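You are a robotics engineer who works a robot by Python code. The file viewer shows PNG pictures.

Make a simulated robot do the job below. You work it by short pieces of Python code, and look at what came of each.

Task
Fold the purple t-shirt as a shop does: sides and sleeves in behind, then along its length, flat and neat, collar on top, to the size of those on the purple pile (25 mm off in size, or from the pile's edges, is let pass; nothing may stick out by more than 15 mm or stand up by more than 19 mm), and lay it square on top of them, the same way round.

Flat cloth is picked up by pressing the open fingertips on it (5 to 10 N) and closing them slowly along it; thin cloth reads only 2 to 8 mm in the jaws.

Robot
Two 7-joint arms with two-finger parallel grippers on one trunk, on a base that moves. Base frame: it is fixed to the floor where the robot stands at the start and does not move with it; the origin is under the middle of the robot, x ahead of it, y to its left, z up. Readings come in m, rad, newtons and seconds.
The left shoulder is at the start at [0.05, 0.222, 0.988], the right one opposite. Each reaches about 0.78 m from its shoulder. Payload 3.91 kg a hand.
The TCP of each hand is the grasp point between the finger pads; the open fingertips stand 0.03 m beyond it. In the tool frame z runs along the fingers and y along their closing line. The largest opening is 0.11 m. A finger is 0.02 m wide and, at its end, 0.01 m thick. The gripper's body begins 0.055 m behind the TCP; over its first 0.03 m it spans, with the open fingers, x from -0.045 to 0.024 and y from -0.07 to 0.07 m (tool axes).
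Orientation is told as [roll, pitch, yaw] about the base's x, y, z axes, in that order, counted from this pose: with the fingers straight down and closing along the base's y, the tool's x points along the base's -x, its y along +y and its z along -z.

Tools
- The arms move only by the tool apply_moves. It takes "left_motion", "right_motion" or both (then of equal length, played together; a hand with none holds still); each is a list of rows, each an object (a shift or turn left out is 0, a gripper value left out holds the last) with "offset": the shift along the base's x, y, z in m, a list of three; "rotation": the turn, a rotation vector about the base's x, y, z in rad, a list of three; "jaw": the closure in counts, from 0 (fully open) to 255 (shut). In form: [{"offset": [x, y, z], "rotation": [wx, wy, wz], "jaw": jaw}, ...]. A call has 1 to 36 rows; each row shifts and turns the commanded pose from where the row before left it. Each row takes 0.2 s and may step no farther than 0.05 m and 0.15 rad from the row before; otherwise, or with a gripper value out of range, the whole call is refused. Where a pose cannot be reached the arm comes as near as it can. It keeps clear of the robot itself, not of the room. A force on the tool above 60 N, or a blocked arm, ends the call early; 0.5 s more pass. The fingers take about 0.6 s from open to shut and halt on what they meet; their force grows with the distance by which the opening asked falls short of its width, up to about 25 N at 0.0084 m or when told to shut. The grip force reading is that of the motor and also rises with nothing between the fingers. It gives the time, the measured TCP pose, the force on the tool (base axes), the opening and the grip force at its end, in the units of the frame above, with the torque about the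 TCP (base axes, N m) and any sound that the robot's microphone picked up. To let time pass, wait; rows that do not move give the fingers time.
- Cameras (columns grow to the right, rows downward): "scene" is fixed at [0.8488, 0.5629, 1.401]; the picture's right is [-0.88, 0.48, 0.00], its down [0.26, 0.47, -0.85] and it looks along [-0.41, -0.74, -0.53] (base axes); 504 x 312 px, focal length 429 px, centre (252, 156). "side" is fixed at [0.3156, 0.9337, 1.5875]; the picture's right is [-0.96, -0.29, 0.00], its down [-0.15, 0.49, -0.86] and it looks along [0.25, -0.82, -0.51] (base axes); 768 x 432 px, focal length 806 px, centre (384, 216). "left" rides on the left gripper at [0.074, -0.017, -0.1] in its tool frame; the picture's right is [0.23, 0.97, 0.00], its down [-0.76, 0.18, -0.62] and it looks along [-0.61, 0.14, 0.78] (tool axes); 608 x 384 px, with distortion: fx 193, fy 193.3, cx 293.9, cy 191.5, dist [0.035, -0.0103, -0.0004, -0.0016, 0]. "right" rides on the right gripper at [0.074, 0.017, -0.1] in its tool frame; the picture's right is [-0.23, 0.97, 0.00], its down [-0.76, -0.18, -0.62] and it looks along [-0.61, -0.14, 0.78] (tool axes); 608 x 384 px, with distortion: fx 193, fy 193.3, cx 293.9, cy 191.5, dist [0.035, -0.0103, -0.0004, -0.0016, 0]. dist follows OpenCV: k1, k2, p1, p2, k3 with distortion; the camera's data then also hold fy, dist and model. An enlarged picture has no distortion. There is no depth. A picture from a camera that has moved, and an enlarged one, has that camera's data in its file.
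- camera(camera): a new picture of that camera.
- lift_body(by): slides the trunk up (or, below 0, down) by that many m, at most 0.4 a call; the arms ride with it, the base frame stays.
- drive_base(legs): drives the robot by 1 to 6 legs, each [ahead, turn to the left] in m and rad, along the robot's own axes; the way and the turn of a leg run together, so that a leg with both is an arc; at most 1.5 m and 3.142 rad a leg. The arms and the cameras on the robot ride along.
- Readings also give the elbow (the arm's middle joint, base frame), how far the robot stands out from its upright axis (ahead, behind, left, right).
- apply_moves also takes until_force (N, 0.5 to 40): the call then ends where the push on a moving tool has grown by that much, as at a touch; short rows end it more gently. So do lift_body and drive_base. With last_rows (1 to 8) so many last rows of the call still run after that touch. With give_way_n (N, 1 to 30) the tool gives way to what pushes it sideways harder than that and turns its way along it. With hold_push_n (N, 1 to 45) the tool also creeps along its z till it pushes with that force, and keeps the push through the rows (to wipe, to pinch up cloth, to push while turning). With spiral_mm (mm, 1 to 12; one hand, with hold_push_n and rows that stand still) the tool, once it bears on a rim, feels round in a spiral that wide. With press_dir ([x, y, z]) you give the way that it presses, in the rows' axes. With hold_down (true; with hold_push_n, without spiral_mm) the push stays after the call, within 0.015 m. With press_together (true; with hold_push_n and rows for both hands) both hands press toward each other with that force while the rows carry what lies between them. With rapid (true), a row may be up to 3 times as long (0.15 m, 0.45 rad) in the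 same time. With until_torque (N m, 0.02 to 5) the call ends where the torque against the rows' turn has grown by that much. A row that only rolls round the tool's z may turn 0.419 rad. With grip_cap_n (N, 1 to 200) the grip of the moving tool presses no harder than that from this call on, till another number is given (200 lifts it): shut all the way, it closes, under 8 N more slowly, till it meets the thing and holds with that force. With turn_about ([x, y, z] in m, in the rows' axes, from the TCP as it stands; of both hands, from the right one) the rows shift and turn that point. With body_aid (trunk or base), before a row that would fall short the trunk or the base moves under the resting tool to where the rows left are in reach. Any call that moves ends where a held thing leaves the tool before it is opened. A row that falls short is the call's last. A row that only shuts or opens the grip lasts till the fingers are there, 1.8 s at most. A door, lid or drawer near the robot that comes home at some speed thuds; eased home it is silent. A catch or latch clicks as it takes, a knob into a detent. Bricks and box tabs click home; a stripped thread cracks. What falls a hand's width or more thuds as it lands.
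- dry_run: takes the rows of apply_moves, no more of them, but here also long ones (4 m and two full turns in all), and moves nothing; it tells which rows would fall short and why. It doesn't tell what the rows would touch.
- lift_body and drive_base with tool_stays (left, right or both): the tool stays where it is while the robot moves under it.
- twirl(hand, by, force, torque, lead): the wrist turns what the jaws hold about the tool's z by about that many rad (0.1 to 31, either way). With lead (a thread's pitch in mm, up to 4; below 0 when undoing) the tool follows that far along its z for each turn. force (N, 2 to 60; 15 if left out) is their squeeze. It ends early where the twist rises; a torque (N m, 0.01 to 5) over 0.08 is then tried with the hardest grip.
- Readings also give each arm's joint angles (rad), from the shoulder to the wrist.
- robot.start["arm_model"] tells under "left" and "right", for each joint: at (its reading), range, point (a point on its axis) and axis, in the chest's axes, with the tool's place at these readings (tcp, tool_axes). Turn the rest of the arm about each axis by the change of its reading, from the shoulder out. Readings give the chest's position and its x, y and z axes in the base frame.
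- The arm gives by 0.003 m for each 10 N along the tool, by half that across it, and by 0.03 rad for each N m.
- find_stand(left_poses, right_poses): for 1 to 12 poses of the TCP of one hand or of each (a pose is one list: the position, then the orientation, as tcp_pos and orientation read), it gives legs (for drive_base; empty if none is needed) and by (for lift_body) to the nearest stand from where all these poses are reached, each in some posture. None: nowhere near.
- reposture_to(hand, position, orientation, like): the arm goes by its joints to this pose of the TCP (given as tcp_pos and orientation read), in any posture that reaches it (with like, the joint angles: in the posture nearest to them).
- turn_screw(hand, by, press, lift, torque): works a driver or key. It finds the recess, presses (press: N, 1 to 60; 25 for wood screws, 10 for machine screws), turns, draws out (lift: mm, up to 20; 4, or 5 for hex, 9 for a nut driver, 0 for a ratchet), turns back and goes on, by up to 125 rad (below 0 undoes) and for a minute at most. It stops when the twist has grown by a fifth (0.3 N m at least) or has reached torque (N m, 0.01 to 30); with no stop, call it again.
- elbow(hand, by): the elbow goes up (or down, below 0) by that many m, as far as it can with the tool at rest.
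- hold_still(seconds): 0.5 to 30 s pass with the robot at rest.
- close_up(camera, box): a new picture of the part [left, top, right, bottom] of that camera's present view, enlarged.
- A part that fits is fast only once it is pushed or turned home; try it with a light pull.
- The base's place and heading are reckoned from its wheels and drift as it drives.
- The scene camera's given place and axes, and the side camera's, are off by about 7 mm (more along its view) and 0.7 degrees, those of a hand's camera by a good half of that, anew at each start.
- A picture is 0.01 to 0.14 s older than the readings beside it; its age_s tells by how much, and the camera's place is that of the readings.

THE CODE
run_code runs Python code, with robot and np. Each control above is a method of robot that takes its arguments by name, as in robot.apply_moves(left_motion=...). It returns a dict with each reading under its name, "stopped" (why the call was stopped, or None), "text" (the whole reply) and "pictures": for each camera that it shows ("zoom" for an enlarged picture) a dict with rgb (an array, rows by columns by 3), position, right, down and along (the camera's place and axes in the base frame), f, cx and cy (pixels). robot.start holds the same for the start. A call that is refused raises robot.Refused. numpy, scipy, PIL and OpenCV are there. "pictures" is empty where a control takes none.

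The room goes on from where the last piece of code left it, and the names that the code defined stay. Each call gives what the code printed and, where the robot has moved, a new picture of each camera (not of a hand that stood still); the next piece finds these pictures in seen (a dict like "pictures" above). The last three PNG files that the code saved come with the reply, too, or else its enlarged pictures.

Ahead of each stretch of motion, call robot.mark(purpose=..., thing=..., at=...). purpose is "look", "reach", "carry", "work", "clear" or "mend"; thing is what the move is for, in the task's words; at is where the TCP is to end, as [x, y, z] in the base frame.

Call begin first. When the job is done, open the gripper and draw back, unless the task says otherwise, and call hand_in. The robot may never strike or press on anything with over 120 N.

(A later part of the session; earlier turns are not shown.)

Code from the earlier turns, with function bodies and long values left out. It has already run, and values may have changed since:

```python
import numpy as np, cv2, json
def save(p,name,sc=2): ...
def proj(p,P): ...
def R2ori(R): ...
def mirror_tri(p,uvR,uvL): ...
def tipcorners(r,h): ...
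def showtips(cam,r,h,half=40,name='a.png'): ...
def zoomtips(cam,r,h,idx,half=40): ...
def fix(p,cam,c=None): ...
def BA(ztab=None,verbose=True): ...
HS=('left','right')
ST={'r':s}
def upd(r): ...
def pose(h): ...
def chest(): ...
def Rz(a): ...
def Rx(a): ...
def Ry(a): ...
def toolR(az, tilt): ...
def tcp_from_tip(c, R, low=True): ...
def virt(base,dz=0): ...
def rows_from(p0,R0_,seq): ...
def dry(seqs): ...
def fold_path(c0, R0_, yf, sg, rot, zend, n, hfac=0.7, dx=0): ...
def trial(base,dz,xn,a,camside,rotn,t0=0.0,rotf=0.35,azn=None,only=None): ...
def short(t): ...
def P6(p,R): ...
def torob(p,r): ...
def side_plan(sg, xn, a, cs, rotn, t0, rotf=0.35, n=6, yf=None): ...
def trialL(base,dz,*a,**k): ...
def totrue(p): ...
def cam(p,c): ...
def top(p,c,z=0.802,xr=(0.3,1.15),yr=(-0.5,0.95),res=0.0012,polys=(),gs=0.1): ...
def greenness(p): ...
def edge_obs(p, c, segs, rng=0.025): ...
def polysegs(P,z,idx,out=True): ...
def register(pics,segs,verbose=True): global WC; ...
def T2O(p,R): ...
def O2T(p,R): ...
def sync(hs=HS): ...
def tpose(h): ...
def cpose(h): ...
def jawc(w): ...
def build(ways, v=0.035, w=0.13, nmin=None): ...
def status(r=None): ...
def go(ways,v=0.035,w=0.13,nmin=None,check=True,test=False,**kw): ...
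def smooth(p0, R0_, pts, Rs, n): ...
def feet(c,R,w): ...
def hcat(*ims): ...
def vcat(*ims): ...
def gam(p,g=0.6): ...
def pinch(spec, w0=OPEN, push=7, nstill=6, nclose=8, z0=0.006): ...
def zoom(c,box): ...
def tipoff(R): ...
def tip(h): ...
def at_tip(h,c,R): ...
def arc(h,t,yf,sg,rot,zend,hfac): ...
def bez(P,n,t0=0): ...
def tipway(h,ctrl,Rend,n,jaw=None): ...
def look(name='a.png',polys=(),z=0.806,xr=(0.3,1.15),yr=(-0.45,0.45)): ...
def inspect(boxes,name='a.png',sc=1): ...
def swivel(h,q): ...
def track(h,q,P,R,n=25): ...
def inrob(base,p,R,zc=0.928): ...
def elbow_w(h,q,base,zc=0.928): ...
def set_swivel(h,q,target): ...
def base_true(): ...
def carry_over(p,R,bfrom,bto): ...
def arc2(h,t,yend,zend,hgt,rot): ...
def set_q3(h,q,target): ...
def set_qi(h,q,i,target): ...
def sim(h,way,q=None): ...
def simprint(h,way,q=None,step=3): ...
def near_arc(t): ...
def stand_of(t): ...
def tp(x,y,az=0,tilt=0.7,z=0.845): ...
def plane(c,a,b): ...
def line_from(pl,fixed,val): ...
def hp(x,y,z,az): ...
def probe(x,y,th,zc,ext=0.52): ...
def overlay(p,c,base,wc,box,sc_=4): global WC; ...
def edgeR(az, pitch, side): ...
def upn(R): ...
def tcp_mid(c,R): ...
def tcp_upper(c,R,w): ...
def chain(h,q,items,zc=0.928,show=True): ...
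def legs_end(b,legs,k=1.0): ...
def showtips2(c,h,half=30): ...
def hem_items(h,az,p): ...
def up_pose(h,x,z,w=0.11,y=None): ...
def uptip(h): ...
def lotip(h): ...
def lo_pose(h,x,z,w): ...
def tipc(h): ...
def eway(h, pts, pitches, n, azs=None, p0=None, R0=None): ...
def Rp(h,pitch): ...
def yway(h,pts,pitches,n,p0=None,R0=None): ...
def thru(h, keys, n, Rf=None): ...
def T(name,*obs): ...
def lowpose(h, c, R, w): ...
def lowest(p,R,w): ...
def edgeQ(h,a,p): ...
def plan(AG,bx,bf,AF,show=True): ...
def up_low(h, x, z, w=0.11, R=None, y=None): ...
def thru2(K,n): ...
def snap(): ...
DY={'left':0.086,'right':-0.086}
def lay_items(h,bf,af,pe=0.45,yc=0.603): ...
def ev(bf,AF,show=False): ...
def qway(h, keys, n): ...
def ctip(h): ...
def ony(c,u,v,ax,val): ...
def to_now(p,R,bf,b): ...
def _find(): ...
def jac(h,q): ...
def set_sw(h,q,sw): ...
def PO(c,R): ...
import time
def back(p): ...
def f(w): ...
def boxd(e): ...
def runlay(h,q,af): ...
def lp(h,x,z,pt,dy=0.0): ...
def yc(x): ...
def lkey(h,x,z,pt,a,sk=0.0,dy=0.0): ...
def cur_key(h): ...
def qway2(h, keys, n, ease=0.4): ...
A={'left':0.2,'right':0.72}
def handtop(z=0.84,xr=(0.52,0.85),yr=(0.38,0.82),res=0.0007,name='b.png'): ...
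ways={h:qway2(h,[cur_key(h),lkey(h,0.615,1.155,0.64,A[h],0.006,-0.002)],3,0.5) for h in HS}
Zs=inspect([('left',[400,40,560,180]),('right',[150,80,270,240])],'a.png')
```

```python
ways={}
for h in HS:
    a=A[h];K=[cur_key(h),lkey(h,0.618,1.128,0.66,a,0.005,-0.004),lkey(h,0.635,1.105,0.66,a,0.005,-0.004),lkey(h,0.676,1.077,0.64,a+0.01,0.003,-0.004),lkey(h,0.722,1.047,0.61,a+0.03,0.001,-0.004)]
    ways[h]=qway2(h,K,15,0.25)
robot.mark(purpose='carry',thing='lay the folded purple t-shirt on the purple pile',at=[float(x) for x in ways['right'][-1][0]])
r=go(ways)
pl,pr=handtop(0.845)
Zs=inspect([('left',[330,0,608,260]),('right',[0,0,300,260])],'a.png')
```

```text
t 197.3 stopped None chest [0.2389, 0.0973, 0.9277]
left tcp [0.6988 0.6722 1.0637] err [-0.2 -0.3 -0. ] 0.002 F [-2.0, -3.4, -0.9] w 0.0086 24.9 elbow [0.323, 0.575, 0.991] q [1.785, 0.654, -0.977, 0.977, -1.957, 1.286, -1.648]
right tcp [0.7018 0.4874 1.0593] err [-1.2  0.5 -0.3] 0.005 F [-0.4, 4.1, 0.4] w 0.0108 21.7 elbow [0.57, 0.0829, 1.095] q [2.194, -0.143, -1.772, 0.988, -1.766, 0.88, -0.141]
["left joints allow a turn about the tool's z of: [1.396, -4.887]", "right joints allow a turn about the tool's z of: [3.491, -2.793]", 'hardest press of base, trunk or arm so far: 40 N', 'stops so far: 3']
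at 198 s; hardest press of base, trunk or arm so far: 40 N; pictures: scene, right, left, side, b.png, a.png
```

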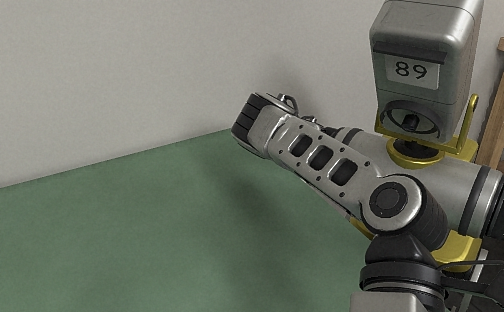

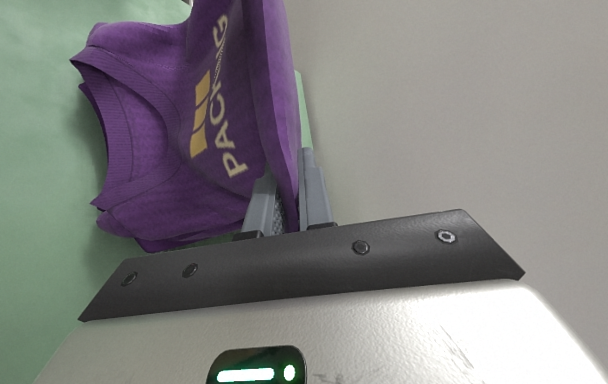

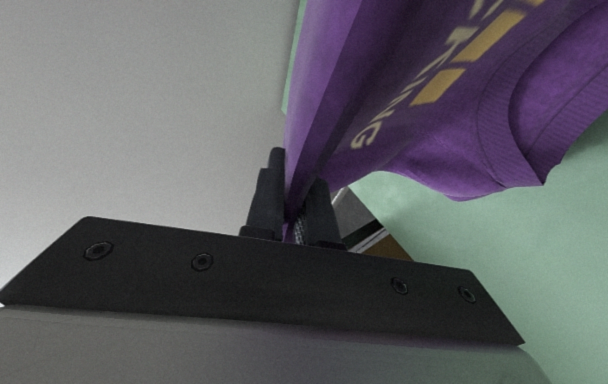

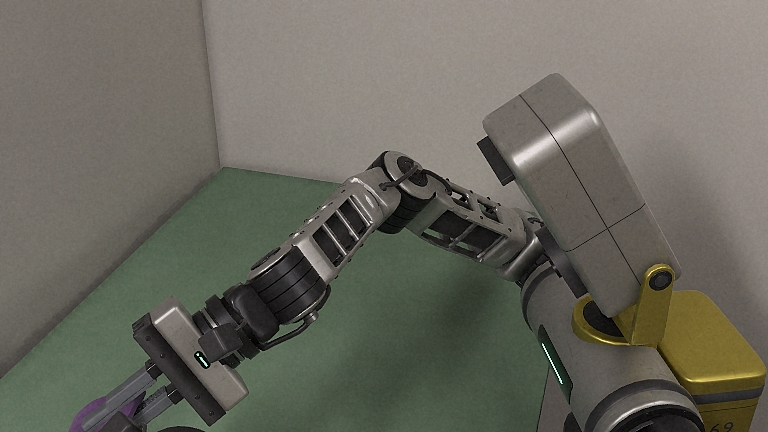

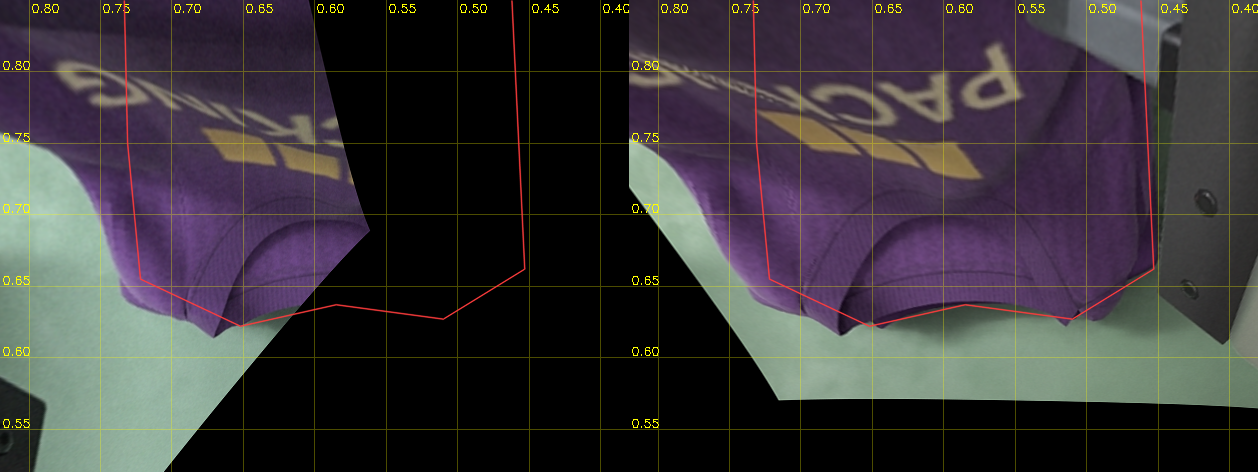

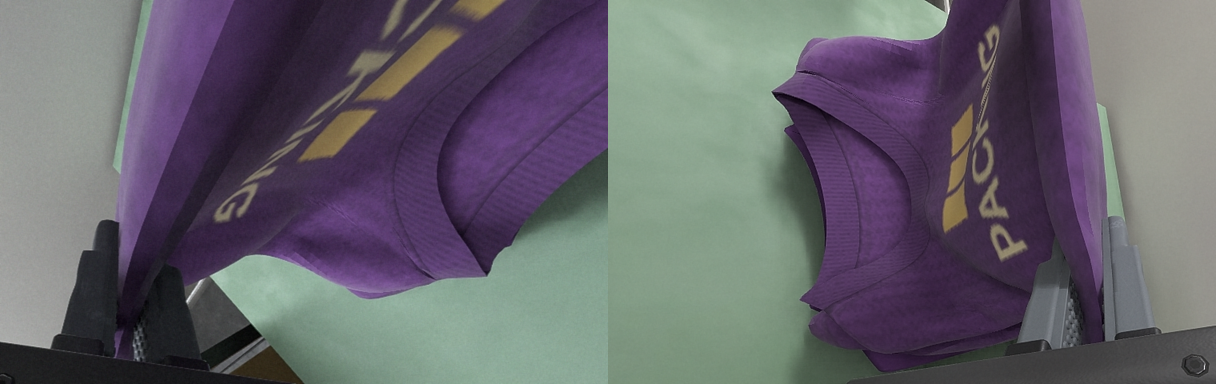

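```python
A={'left':0.27,'right':0.76}
ways={}
for h in HS:
    a=A[h];K=[cur_key(h),lkey(h,0.763,1.011,0.55,a,0.0,-0.004),lkey(h,0.803,0.971,0.49,a,-0.001,-0.004)]
    ways[h]=qway2(h,K,10,0.3)
robot.mark(purpose='carry',thing='lay the folded purple t-shirt on the purple pile',at=[float(x) for x in ways['right'][-1][0]])
r=go(ways)
pl,pr=handtop(0.85,xr=(0.55,0.9))
```

```text
t 200.3 stopped None chest [0.239, 0.0973, 0.9277]
left tcp [0.7762 0.6743 0.9847] err [-0.3  0.1  0.1] 0.006 F [-4.3, -2.8, -1.5] w 0.0086 24.8 elbow [0.357, 0.5611, 0.95] q [1.614, 0.546, -1.012, 0.874, -2.056, 0.941, -1.595]
right tcp [0.7841 0.4895 0.9806] err [-0.8  0.  -0.6] 0.006 F [0.0, 3.8, -0.4] w 0.0108 22.0 elbow [0.601, 0.087, 1.046] q [2.007, -0.112, -1.92, 0.934, -2.005, 0.649, -0.087]
["left joints allow a turn about the tool's z of: [1.396, -4.887]", "right joints allow a turn about the tool's z of: [3.665, -2.967]", 'hardest press of base, trunk or arm so far: 40 N', 'stops so far: 3']
at 201 s; hardest press of base, trunk or arm so far: 40 N; pictures: scene, right, left, side, b.png
```

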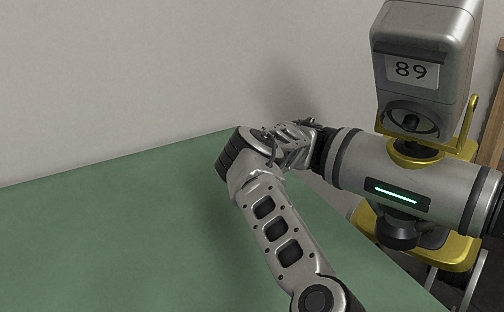

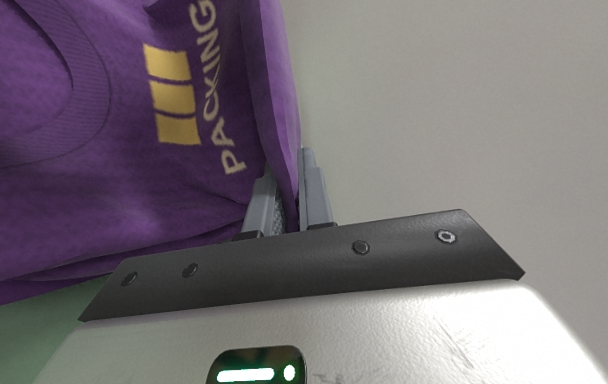

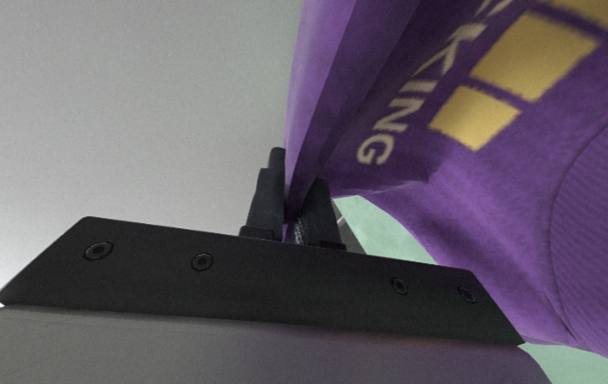

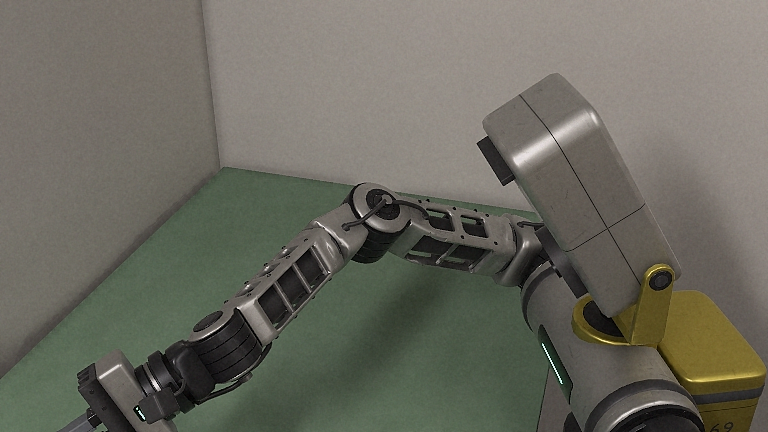

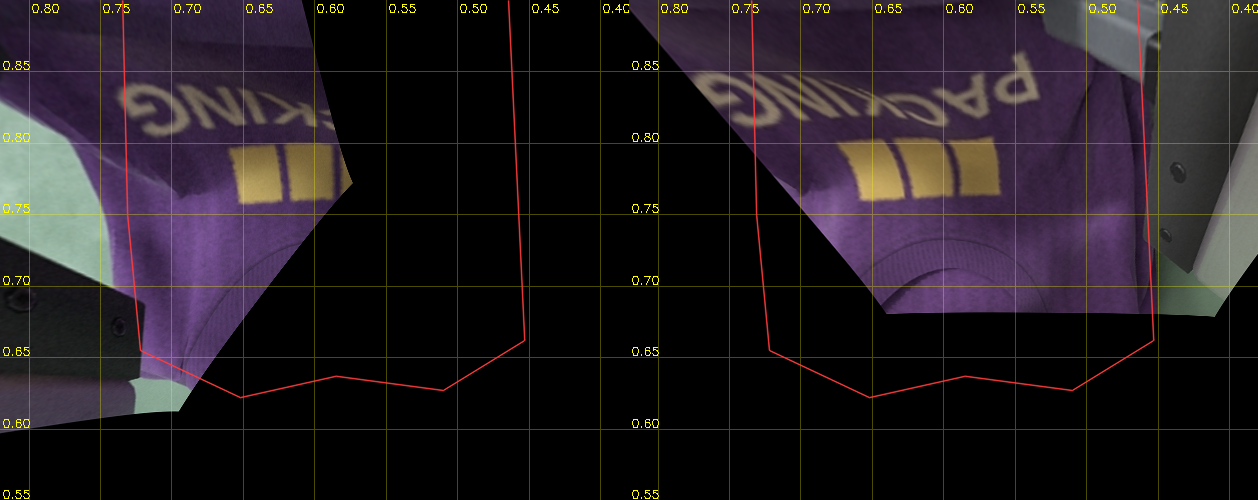

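```python
lf,rt=cam(pl,'left'),cam(pr,'right')
T('box outer collar side',(lf,476,151),(rt,144,45))
T('box outer fold side',(lf,428,126),(rt,187,52))
T('box inner collar side',(lf,522,110),(rt,149,75))
T('G',(lf,374,150),(rt,203,15))
for h in HS: print(h,tipc(h).round(4),lotip(h).round(4))
def reach(h,x,z,pt,a,w=0.01):
    R=edgeQ(h,a,pt);p=tcp_mid([x,yc(x)+DY[h]-0.004,z],R);W=p-0.19*R[:,2]
    b,zc=base_true();S=Rz(b[2])@np.array([0.05,0.222*np.sign(DY[h]),0])+[b[0],b[1],zc];return np.linalg.norm(W-S)
for x,z,pt in [(0.85,0.91,0.45),(0.865,0.91,0.35),(0.88,0.92,0.2),(0.89,0.95,0.1),(0.89,0.97,0.0),(0.88,1.0,0.1)]:
    print(x,z,pt,[round(reach(h,x,z,pt,a),3) for h,a in(('left',0.3),('left',0.5),('right',0.76),('right',0.88))])
```

```text
box outer collar side (array([0.75662578, 0.64877589, 0.85889303]), [array([-0.9, -1.3]), array([-1.4, -0.9])])
box outer fold side (array([0.78659652, 0.64905453, 0.87615723]), [array([-1.2, -1.4]), array([-1.4, -0.8])])
box inner collar side (array([0.75864884, 0.62009509, 0.85834352]), [array([-0.7, -0.7]), array([-0.7, -0.4])])
G (array([0.79554072, 0.67701277, 0.89982523]), [array([-0.1, -0.1]), array([-0.1, -0.1])])
left [0.8017 0.6821 0.971 ] [0.7996 0.6821 0.9672]
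right [0.8032 0.5101 0.9702] [0.8007 0.5101 0.9655]
0.85 0.91 0.45 [np.float64(0.568), np.float64(0.56), np.float64(0.556), np.float64(0.551)]
0.865 0.91 0.35 [np.float64(0.572), np.float64(0.565), np.float64(0.56), np.float64(0.557)]
0.88 0.92 0.2 [np.float64(0.576), np.float64(0.57), np.float64(0.565), np.float64(0.563)]
0.89 0.95 0.1 [np.float64(0.583), np.float64(0.577), np.float64(0.571), np.float64(0.569)]
0.89 0.97 0.0 [np.float64(0.582), np.float64(0.577), np.float64(0.571), np.float64(0.569)]
0.88 1.0 0.1 [np.float64(0.58), np.float64(0.574), np.float64(0.57), np.float64(0.568)]
at 201 s; hardest press of base, trunk or arm so far: 40 N; pictures: none, as the robot has not moved
```

```python
A={'left':0.33,'right':0.78}
ways={}
for h in HS:
    a=A[h];K=[cur_key(h),lkey(h,0.828,0.947,0.42,a,-0.001,-0.004),lkey(h,0.847,0.927,0.35,a,-0.001,-0.004)]
    W=[(p,R,255) for p,R in qway2(h,K,7,0.4)]
    p,R,_=W[-1];lo=p+0.03*R[:,2]-0.005*upn(R)
    for i,w in enumerate((0.018,0.028,0.04,0.052,0.064,0.075,0.08)):
        R2=edgeQ(h,a,0.35-0.012*(i+1));W.append((*lowpose(h,lo+[0.0008*(i+1),0,0],R2,w),jawc(w)))
    ways[h]=W;simprint(h,[x[:2] for x in W],step=7)
go(ways,test=True)
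```

```text
[ 1.5   0.46 -1.04  0.79 -2.22  0.65 -1.45] e0.0000 elbow [0.382 0.54  0.92 ] sw -28 rob [ 0.32  0.34 -0.01]
   [ 1.55  0.4  -1.02  0.68 -2.19  0.58 -1.49] e0.0000 elbow [0.396 0.528 0.933] sw -30 rob [0.33 0.32 0.01]
   [ 1.88 -0.12 -2.01  0.85 -2.32  0.5   0.07] e0.0000 elbow [0.609 0.085 1.008] sw 31 rob [ 0.33 -0.17  0.08]
   [ 1.9  -0.14 -2.03  0.76 -2.29  0.45 -0.01] e0.0000 elbow [0.603 0.089 1.014] sw 33 rob [ 0.33 -0.16  0.09]
14 rows: every row is in reach
at 201 s; hardest press of base, trunk or arm so far: 40 N; pictures: scene, side
```

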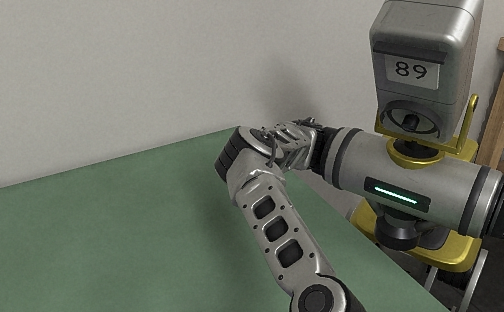

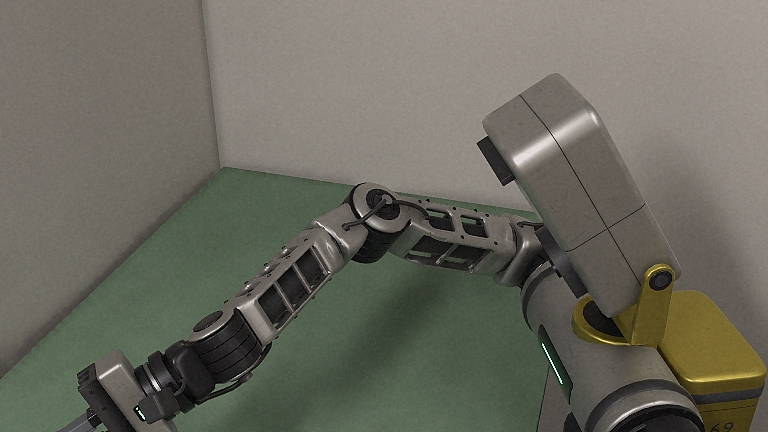

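```python
W1={h:ways[h][:7] for h in HS};W2={h:ways[h][7:] for h in HS}
robot.mark(purpose='carry',thing='lay the folded purple t-shirt on the purple pile',at=[float(x) for x in W1['right'][-1][0]])
r=go(W1)
pl,pr=handtop(0.857,xr=(0.65,0.95))
```

```text
t 202.4 stopped None chest [0.239, 0.0973, 0.9279]
left tcp [0.8192 0.674  0.9361] err [-0.2  0.1 -0.6] 0.005 F [-2.8, -2.3, -2.1] w 0.0086 25.1 elbow [0.377, 0.546, 0.92] q [1.503, 0.466, -1.044, 0.794, -2.21, 0.649, -1.454]
right tcp [0.8276 0.4909 0.9334] err [-0.4  0.3 -0.9] 0.005 F [1.1, 3.8, -0.4] w 0.0108 22.3 elbow [0.611, 0.095, 1.01] q [1.885, -0.124, -2.032, 0.846, -2.304, 0.49, 0.073]
["left joints allow a turn about the tool's z of: [1.745, -4.887]", "right joints allow a turn about the tool's z of: [3.665, -3.491]", 'hardest press of base, trunk or arm so far: 40 N', 'stops so far: 3']
at 203 s; hardest press of base, trunk or arm so far: 40 N; pictures: scene, right, left, side, b.png
```

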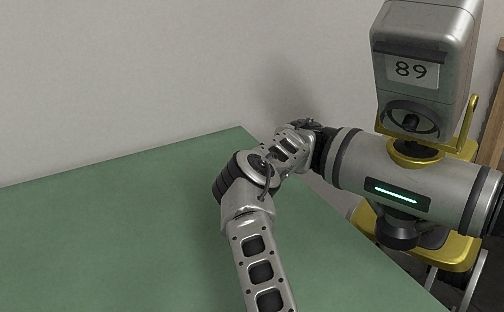

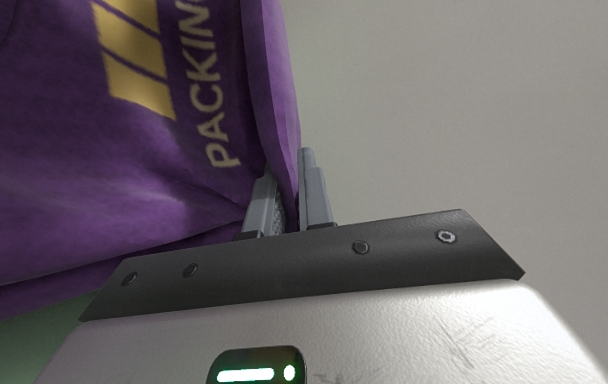

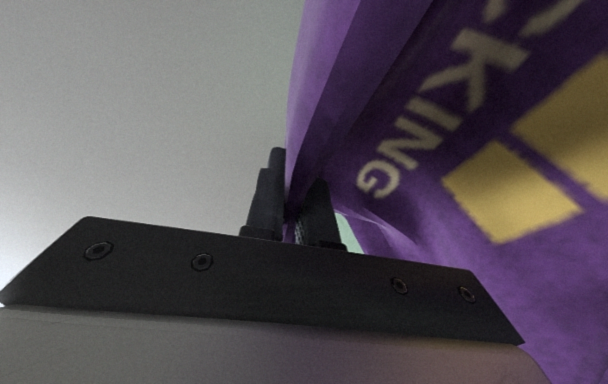

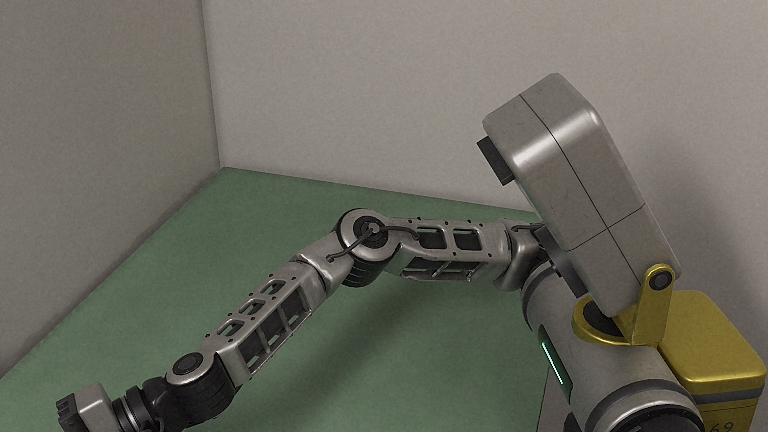

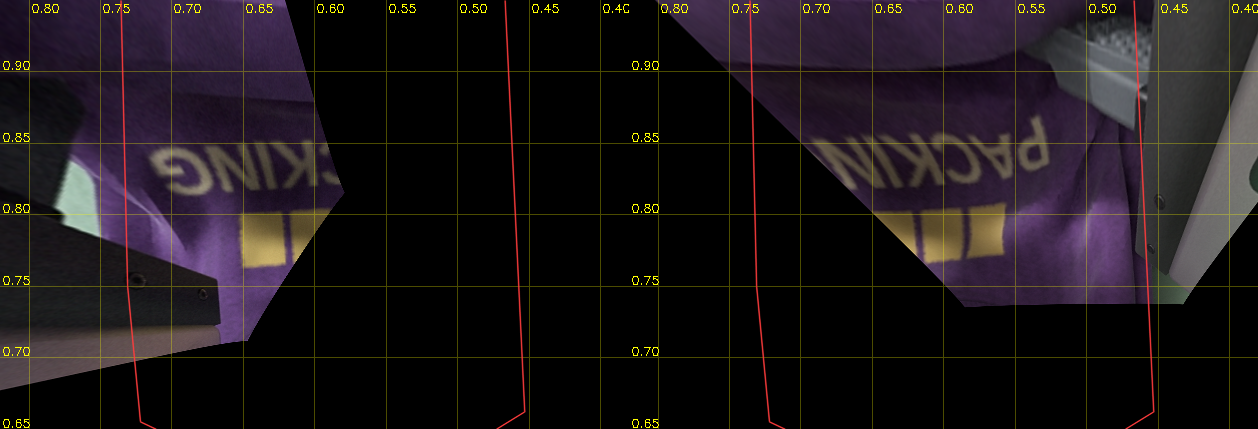

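```python
robot.mark(purpose='clear',thing='folded purple t-shirt',at=[float(x) for x in W2['right'][-1][0]])
r=go(W2)
for h in HS: print(h,uptip(h).round(4),lotip(h).round(4))
pl,pr=handtop(0.86,xr=(0.7,1.05))
```

```text
t 204.4 stopped None chest [0.239, 0.0973, 0.9279]
left tcp [0.8335 0.6736 0.9684] err [ 0.5 -0.3  0. ] 0.003 F [-1.4, -0.8, -3.4] w 0.0796 0.0 elbow [0.391, 0.533, 0.934] q [1.555, 0.4, -1.025, 0.675, -2.189, 0.574, -1.487]
right tcp [0.8414 0.4898 0.966 ] err [-0.4 -0.7 -0.5] 0.003 F [0.2, 1.5, -0.5] w 0.0799 0.2 elbow [0.606, 0.098, 1.016] q [1.906, -0.141, -2.035, 0.766, -2.286, 0.456, -0.005]
["left joints allow a turn about the tool's z of: [1.571, -4.887]", "right joints allow a turn about the tool's z of: [3.665, -3.316]", 'hardest press of base, trunk or arm so far: 40 N', 'stops so far: 3']
left [0.8713 0.6834 0.9994] [0.8504 0.6832 0.9225]
right [0.8725 0.511  0.9989] [0.8514 0.5108 0.9218]
at 205 s; hardest press of base, trunk or arm so far: 40 N; pictures: scene, right, left, side, b.png
```

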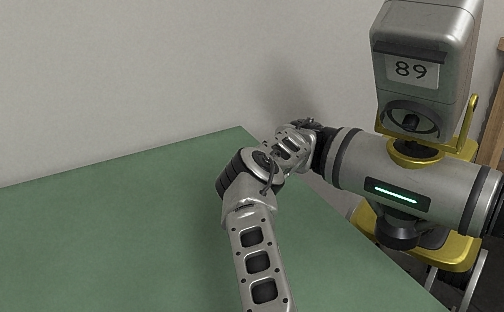

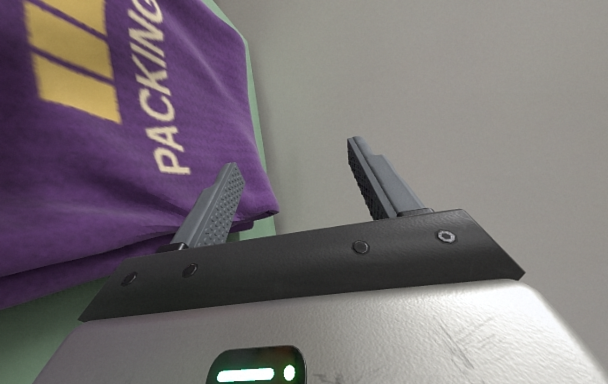

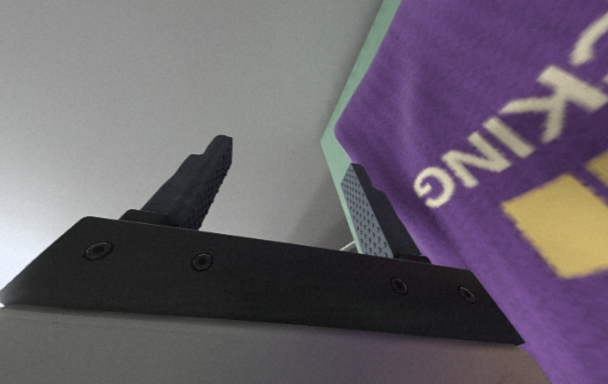

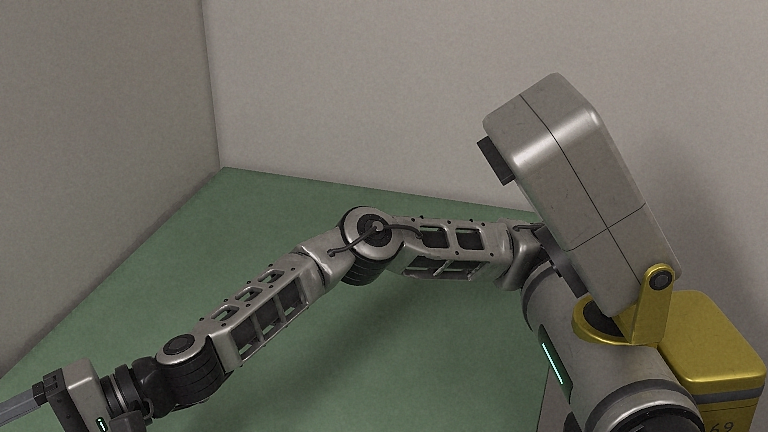

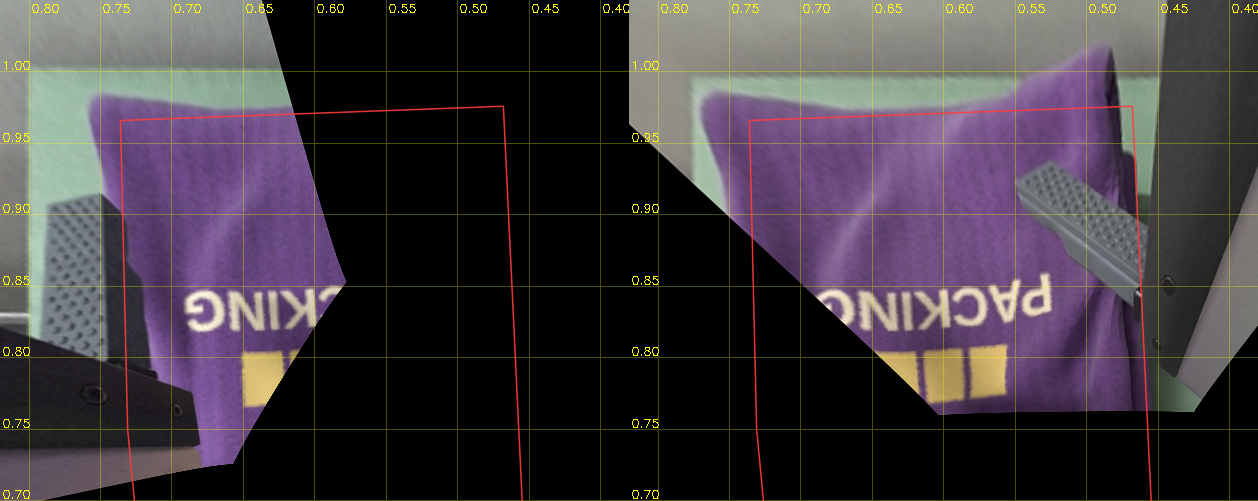

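```python
V0={'lf':cam(pl,'left'),'rt':cam(pr,'right')}
Z0=inspect([('right',[130,130,300,290]),('right',[170,0,290,110]),('left',[310,20,470,200]),('right',[0,170,200,320])],'a.png')
T('far left corner',(V0['lf'],335,128),(V0['rt'],246,42))
```

```text
far left corner (array([0.95015487, 0.72504118, 0.88273261]), [array([-1.4, -1.2]), array([-1.6, -0.6])])
at 205 s; hardest press of base, trunk or arm so far: 40 N; pictures: a.png
```

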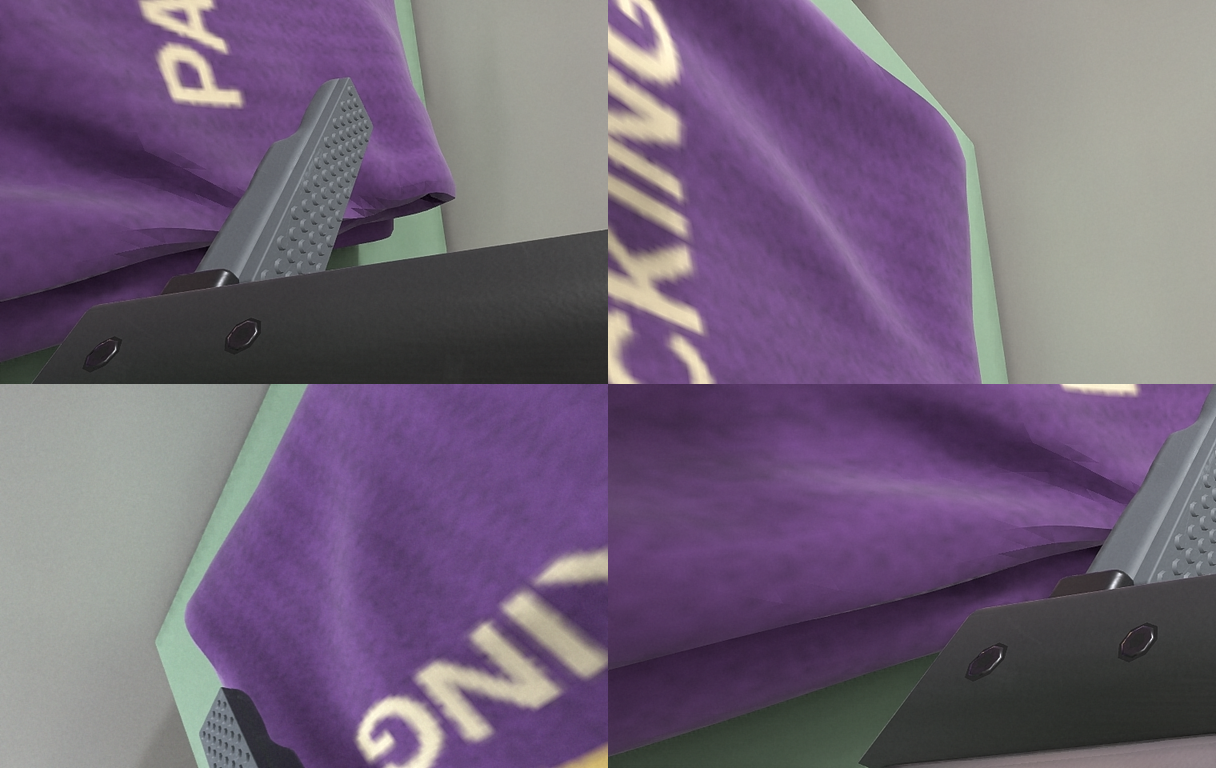

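```python
def upR(az,pitch):
    # fingers along az, pitched down; jaws close sideways; camera on top
    z=np.array([np.cos(pitch)*np.cos(az),np.cos(pitch)*np.sin(az),-np.sin(pitch)]);y=np.array([np.sin(az),-np.cos(az),0]);x=np.cross(y,z)
    if x[2]<0: x,y=-x,-y
    return np.c_[x,y,z]
b,zc=base_true();b2=np.r_[b[:2],-0.35]
def itl(n,bb,x,y,z,az,pt): R=upR(az,pt);return (n,bb,tcp_mid([x,y,z],R),R)
q=np.array(ST['r']['left_joint angles'])
mid=[np.r_[b[:2],t] for t in (0.2,-0.1)]
q=chain('left',q,[itl('back',b,0.76,0.63,1.0,0.4,0.7),itl('turn1',mid[0],0.76,0.63,1.0,0.4,0.7),itl('turn2',mid[1],0.76,0.63,1.0,0.4,0.7),itl('turned',b2,0.76,0.63,1.0,0.4,0.7),
   itl('R0',b2,0.80,0.51,0.87,0.15,0.8),itl('R1',b2,0.97,0.51,0.865,0.15,0.8),itl('L0',b2,0.80,0.69,0.87,0.4,0.65),itl('L1',b2,0.965,0.695,0.865,0.45,0.6),itl('collar',b2,0.64,0.69,0.87,0.4,1.0),itl('collarR',b2,0.62,0.49,0.85,0.4,1.0)])
def itr(n,bb,x,y,z,az,pt): R=edgeR(az,pt,1);return (n,bb,tcp_mid([x,y,z],R),R)
q=chain('right',np.array(ST['r']['right_joint angles']),[itr('a',b,0.77,0.40,0.97,1.0,0.2),itr('park',b,0.70,0.28,0.89,1.45,0.0),itr('turn1',mid[0],0.70,0.28,0.89,1.45,0.0),itr('turn2',mid[1],0.70,0.28,0.89,1.45,0.0),itr('turned',b2,0.70,0.28,0.89,1.45,0.0)])
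print(edgeR(1.45,0,1).round(2))
```

```text
back      [ 1.61  0.42 -0.7   1.01 -2.37  1.47  0.25] e0.000 marg 0.49 elbow [0.39 0.53 0.95] sw -46
  turn1     [ 1.5   0.81 -0.6   1.32 -2.34  1.62  0.33] e0.000 marg 0.38 elbow [0.41 0.57 0.93] sw -47
  turn2     [ 1.27  1.32 -0.39  1.56 -2.17  1.67  0.38] e0.000 marg 0.33 elbow [0.42 0.59 0.92] sw -44
  turned    [ 1.22  1.98 -0.64  1.64 -1.77  1.38  0.46] e0.000 marg 0.59 elbow [0.37 0.58 0.98] sw -19
  R0        [ 1.22  1.93 -0.99  1.93 -1.79  1.11  0.62] e0.000 marg 0.58 elbow [0.38 0.58 0.97] sw -2
  R1        [ 1.31  1.27 -0.85  1.17 -2.08  1.24  0.31] e0.000 marg 0.77 elbow [0.55 0.51 0.91] sw -25
  L0        [ 1.17  2.04 -1.15  1.57 -1.76  0.77  0.47] e0.000 marg 0.53 elbow [0.35 0.58 0.98] sw 4
  L1        [ 1.29  1.34 -0.84  0.8  -2.14  0.89  0.23] e0.000 marg 0.72 elbow [0.54 0.53 0.92] sw -25
  collar    [ 1.26  2.36 -1.13  1.7  -1.42  1.2   0.17] e0.000 marg 0.21 elbow [0.26 0.56 1.  ] sw 0
  collarR   [ 1.19  2.46 -0.94  2.42 -1.53  1.2   0.89] e0.000 marg 0.09 elbow [0.24 0.54 1.02] sw 8
  a         [ 2.14  0.37 -2.02  1.69 -2.64  0.56  0.15] e0.000 marg 0.22 elbow [ 0.64 -0.06  1.07] sw 30
  park      [ 1.3   0.99 -1.39  2.07 -2.83  0.07 -0.46] e0.000 marg 0.03 elbow [ 0.64 -0.22  0.88] sw -5
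  turn1     [ 1.45  0.63 -1.55  1.83 -2.8  -0.05 -0.45] e0.000 marg 0.06 elbow [ 0.61 -0.22  0.9 ] sw -2
  turn2     [ 1.54  0.2  -1.66  1.51 -2.79 -0.25 -0.39] e0.000 marg 0.07 elbow [ 0.55 -0.2   0.92] sw 2
  turned    [ 1.58 -0.16 -1.72  1.2  -2.8  -0.47 -0.31] e0.000 marg 0.07 elbow [ 0.5  -0.17  0.93] sw 7
[[-0.99  0.    0.12]
 [ 0.12  0.    0.99]
 [ 0.    1.   -0.  ]]
at 205 s; hardest press of base, trunk or arm so far: 40 N; pictures: none, as the robot has not moved
```

```python
for (x,y,z,az,pt) in [(0.70,0.28,0.88,1.45,0.35),(0.68,0.33,0.885,1.35,0.4),(0.72,0.33,0.89,1.45,0.5)]:
    print(x,y,z,az,pt,'cam',(tcp_mid([x,y,z],edgeR(az,pt,1))+edgeR(az,pt,1)@[0.074,0.017,-0.1]).round(3))
    q=chain('right',np.array(ST['r']['right_joint angles']),[itr('a',b,0.78,0.42,0.97,1.05,0.35),itr('park',b,x,y,z,az,pt),itr('turn1',mid[0],x,y,z,az,pt),itr('turn2',mid[1],x,y,z,az,pt),itr('turned',b2,x,y,z,az,pt)])
```

```text
0.7 0.28 0.88 1.45 0.35 cam [0.613 0.173 0.941]
  a         [ 2.26  0.24 -2.16  1.49 -2.09  0.34 -0.23] e0.000 marg 0.41 elbow [ 0.61 -0.03  1.1 ] sw 41
  park      [ 2.22  0.82 -2.26  2.05 -2.46  0.02 -0.37] e0.000 marg 0.31 elbow [ 0.63 -0.19  1.05] sw 25
  turn1     [ 2.1   0.46 -2.15  1.8  -2.44 -0.13 -0.34] e0.000 marg 0.41 elbow [ 0.59 -0.18  1.06] sw 32
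  turn2     [ 2.07  0.03 -2.13  1.47 -2.44 -0.36 -0.24] e0.000 marg 0.42 elbow [ 0.53 -0.15  1.06] sw 40
  turned    [ 2.05 -0.31 -2.12  1.16 -2.48 -0.57 -0.14] e0.000 marg 0.09 elbow [ 0.48 -0.12  1.05] sw 46
0.68 0.33 0.885 1.35 0.4 cam [0.583 0.236 0.951]
  a         [ 2.26  0.24 -2.16  1.49 -2.09  0.34 -0.23] e0.000 marg 0.41 elbow [ 0.61 -0.03  1.1 ] sw 41
  park      [ 2.15  0.65 -2.09  2.04 -2.46  0.3  -0.22] e0.000 marg 0.40 elbow [ 0.64 -0.14  1.05] sw 25
  turn1     [ 2.1   0.31 -2.05  1.8  -2.41  0.12 -0.22] e0.000 marg 0.45 elbow [ 0.59 -0.14  1.07] sw 32
  turn2     [ 2.13 -0.1  -2.07  1.49 -2.36 -0.15 -0.17] e0.000 marg 0.30 elbow [ 0.52 -0.11  1.08] sw 44
  turned    [ 2.06 -0.37 -1.96  1.21 -2.82 -0.31  0.22] e0.000 marg 0.03 elbow [ 0.48 -0.1   1.05] sw 40
0.72 0.33 0.89 1.45 0.5 cam [0.634 0.234 0.967]
  a         [ 2.26  0.24 -2.16  1.49 -2.09  0.34 -0.23] e0.000 marg 0.41 elbow [ 0.61 -0.03  1.1 ] sw 41
  park      [ 2.44  0.39 -2.54  1.8  -2.23 -0.2  -0.25] e0.000 marg 0.03 elbow [ 0.6  -0.1   1.13] sw 51
  turn1     [ 2.34  0.07 -2.45  1.53 -2.24 -0.38 -0.15] e0.000 marg 0.12 elbow [ 0.55 -0.08  1.12] sw 59
  turn2     [ 2.25 -0.32 -2.4   1.14 -2.29 -0.6   0.  ] e0.000 marg 0.08 elbow [ 0.5  -0.05  1.09] sw 67
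  turned    [ 2.07 -0.37 -2.03  1.06 -2.83 -0.55  0.22] e0.038 marg 0.03 elbow [ 0.48 -0.1   1.05] sw 44
at 205 s; hardest press of base, trunk or arm so far: 40 N; pictures: none, as the robot has not moved
```

```python
b2=np.r_[b[:2],-0.15];n=17
c0=ctip('right');WRr=smooth(c0,cpose('right')[1],[c0+[-0.07,-0.09,0.03],(0.72,0.33,0.97),(0.70,0.26,0.882)],[edgeR(1.42,0.35,1)],n)
c0=ctip('left');WLl=smooth(c0,cpose('left')[1],[c0+[-0.03,0.0,0.035],(0.78,0.66,1.02),(0.76,0.635,1.0)],[upR(0.4,0.7)],n)
ways={'right':[(tcp_mid(c,R),R) for c,R in WRr],'left':[(tcp_mid(c,R),R,jawc(0.08-0.03*min(1,max(0,(i-5)/7)))) for i,(c,R) in enumerate(WLl)]}
for h in HS: simprint(h,[x[:2] for x in ways[h]],step=4)
print('lowest',[round(min(lowest(x[0],x[1],0.08)[2] for x in ways[h][:10]),3) for h in HS],'box',min(boxd(s[2]) for s in sim('left',[x[:2] for x in ways['left']])))
robot.mark(purpose='clear',thing='folded purple t-shirt',at=[float(x) for x in ways['left'][-1][0]])
r=go(ways)
if r:
    pl,pr=handtop(0.86,xr=(0.55,1.05),yr=(0.38,0.82))
    Z1=inspect([('left',[130,0,480,260]),('right',[150,0,450,170])],'a.png')
```

```text
[ 1.56  0.41 -1.02  0.71 -2.24  0.62 -1.37] e0.0001 elbow [0.394 0.53  0.936] sw -29 rob [0.33 0.33 0.01]
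   [ 1.59  0.43 -0.97  0.83 -2.37  0.85 -0.88] e0.0000 elbow [0.388 0.535 0.945] sw -32 rob [0.33 0.33 0.02]
   [ 1.63  0.44 -0.89  0.91 -2.4   1.11 -0.45] e0.0000 elbow [0.385 0.536 0.956] sw -36 rob [0.32 0.33 0.03]
   [ 1.64  0.44 -0.81  0.95 -2.38  1.33 -0.07] e0.0000 elbow [0.385 0.536 0.962] sw -40 rob [0.32 0.33 0.03]
   [ 1.63  0.43 -0.73  0.99 -2.35  1.46  0.25] e0.0000 elbow [0.385 0.536 0.958] sw -45 rob [0.32 0.34 0.03]
   [ 1.95 -0.06 -2.03  0.91 -2.35  0.47  0.05] e0.0001 elbow [0.613 0.068 1.029] sw 33 rob [ 0.33 -0.19  0.1 ]
   [ 2.08  0.24 -2.    1.41 -2.47  0.48  0.1 ] e0.0001 elbow [ 0.635 -0.02   1.064] sw 30 rob [ 0.31 -0.27  0.14]
   [ 2.18  0.51 -2.04  1.78 -2.51  0.39  0.04] e0.0001 elbow [ 0.636 -0.104  1.075] sw 28 rob [ 0.28 -0.35  0.15]
   [ 2.25  0.73 -2.16  2.01 -2.55  0.22 -0.07] e0.0001 elbow [ 0.627 -0.172  1.066] sw 26 rob [ 0.24 -0.41  0.14]
   [ 2.28  0.88 -2.32  2.1  -2.64  0.03 -0.19] e0.0000 elbow [ 0.618 -0.213  1.049] sw 25 rob [ 0.21 -0.44  0.12]
lowest [np.float64(0.917), np.float64(0.908)] box 0.24319449088112122
t 208.3 stopped None chest [0.239, 0.0972, 0.9283]
left tcp [0.7386 0.6262 1.0188] err [-0.3  0.1 -0.5] 0.005 F [-0.5, -0.3, -0.7] w 0.0504 0.1 elbow [0.381, 0.541, 0.955] q [1.611, 0.426, -0.696, 1.0, -2.377, 1.466, 0.237]
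right tcp [0.6954 0.2312 0.8917] err [-0.4 -1.  -0.6] 0.007 F [-1.7, 2.4, 2.3] w 0.0799 0.0 elbow [0.627, -0.207, 1.043] q [2.251, 0.897, -2.285, 2.11, -2.388, 0.044, -0.459]
["left joints allow a turn about the tool's z of: [3.316, -2.967]", "right joints allow a turn about the tool's z of: [4.363, -2.967]", 'hardest press of base, trunk or arm so far: 40 N', 'stops so far: 3']
at 208 s; hardest press of base, trunk or arm so far: 40 N; pictures: scene, right, left, side, b.png, a.png
```

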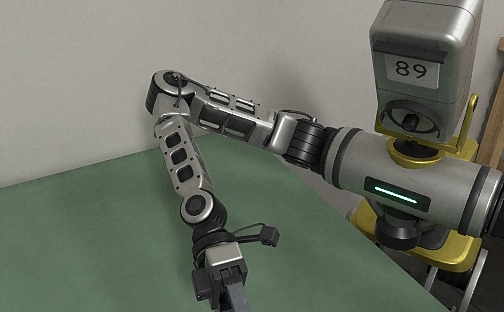

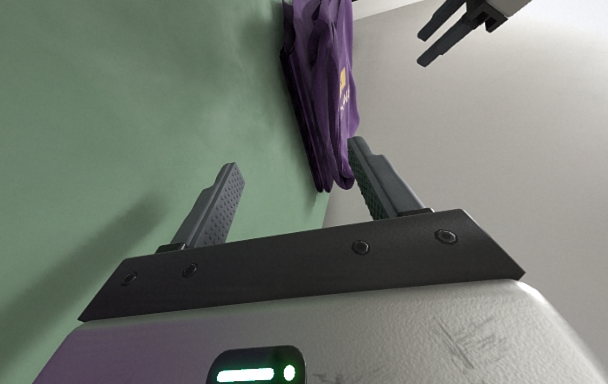

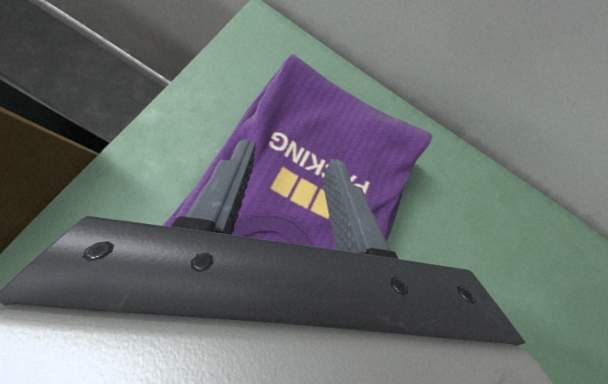

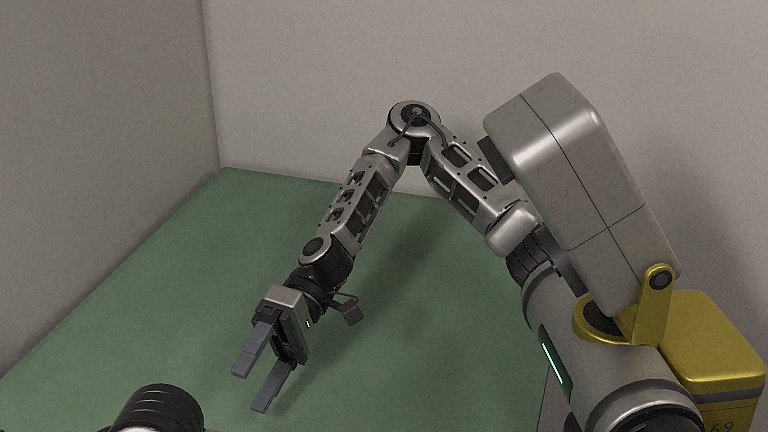

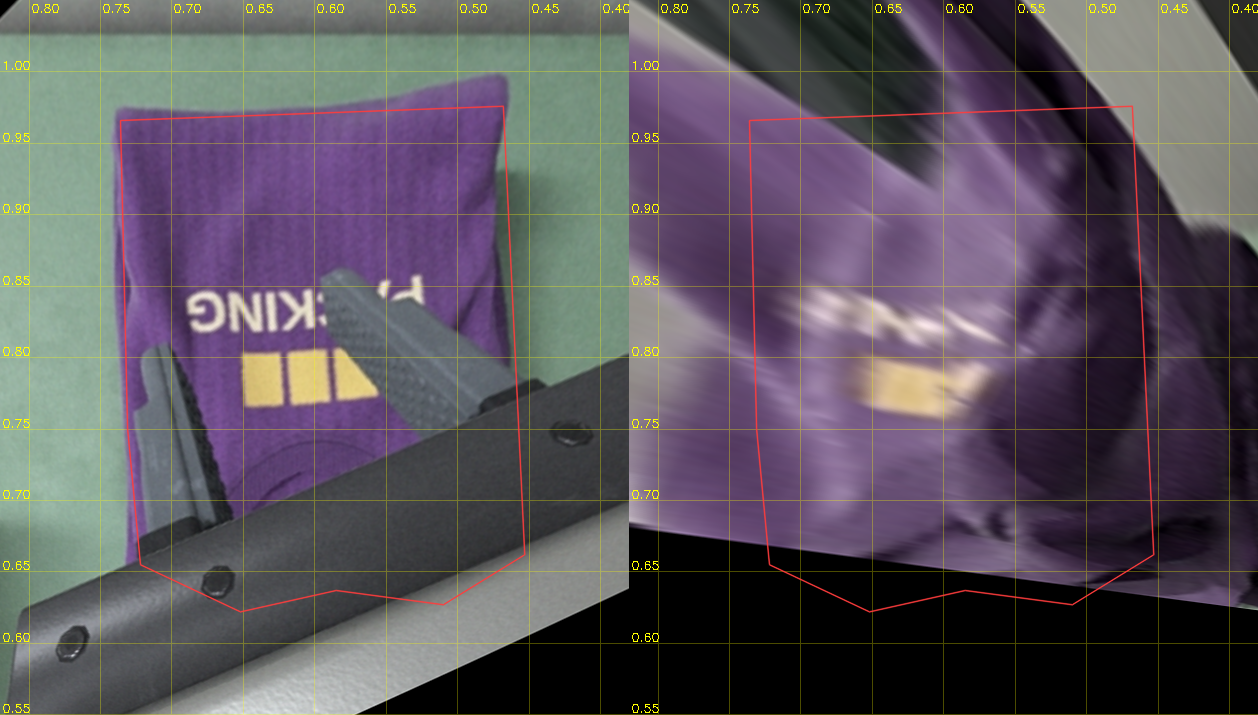

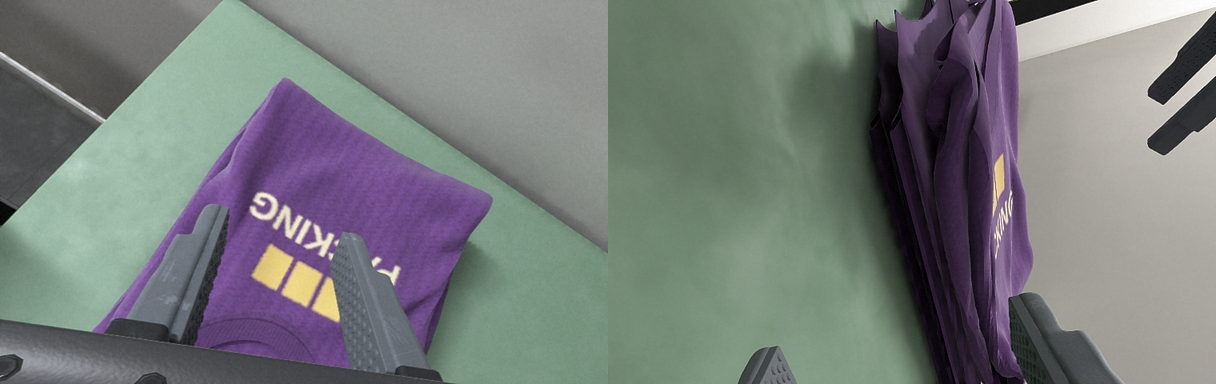

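```python
def elev(cams,y,xr=(0.58,1.02),zr=(0.79,0.92),res=0.00035,g=0.6):
    xs=np.arange(xr[0],xr[1],res);zs=np.arange(zr[1],zr[0],-res);Z_,X_=np.meshgrid(zs,xs,indexing='ij')
    P=np.stack([X_,np.full_like(X_,y),Z_],-1);im=np.zeros(X_.shape+(3,),np.uint8)
    for c in cams:
        uv=proj(c,P).astype(np.float32);H,W=c['rgb'].shape[:2];m=(uv[...,0]>1)&(uv[...,0]<W-2)&(uv[...,1]>1)&(uv[...,1]<H-2)
        o=cv2.remap(np.ascontiguousarray(c['rgb']),uv[...,0],uv[...,1],cv2.INTER_CUBIC);im[m]=o[m]
    im=((im/255.)**g*255).astype(np.uint8);ov=im.copy()
    for z in np.arange(0.80,zr[1],0.01):
        r_=int(round((zr[1]-z)/res));cv2.line(ov,(0,r_),(im.shape[1],r_),(255,255,0),1)
        for I in(im,ov): cv2.putText(I,'%.2f'%z,(2,r_-2),0,0.4,(255,255,0),1)
    for x in np.arange(0.6,xr[1],0.05):
        c_=int(round((x-xr[0])/res));cv2.line(ov,(c_,0),(c_,im.shape[0]),(255,255,0),1)
        for I in(im,ov): cv2.putText(I,'%.2f'%x,(c_+2,12),0,0.4,(255,255,0),1)
    return cv2.addWeighted(im,0.75,ov,0.25,0)
def sideviews():
    return [cam(robot.camera(camera='right')['pictures']['right'],'right')]+[cam(zoom('right',bx),'right') for bx in ([260,0,390,85],[270,65,390,145],[280,125,390,205])]
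SV=sideviews()
save(vcat(elev(SV,0.47),elev(SV,0.60),elev(SV,0.715)),'a.png',1)
```

```text
at 208 s; hardest press of base, trunk or arm so far: 40 N; pictures: a.png
```

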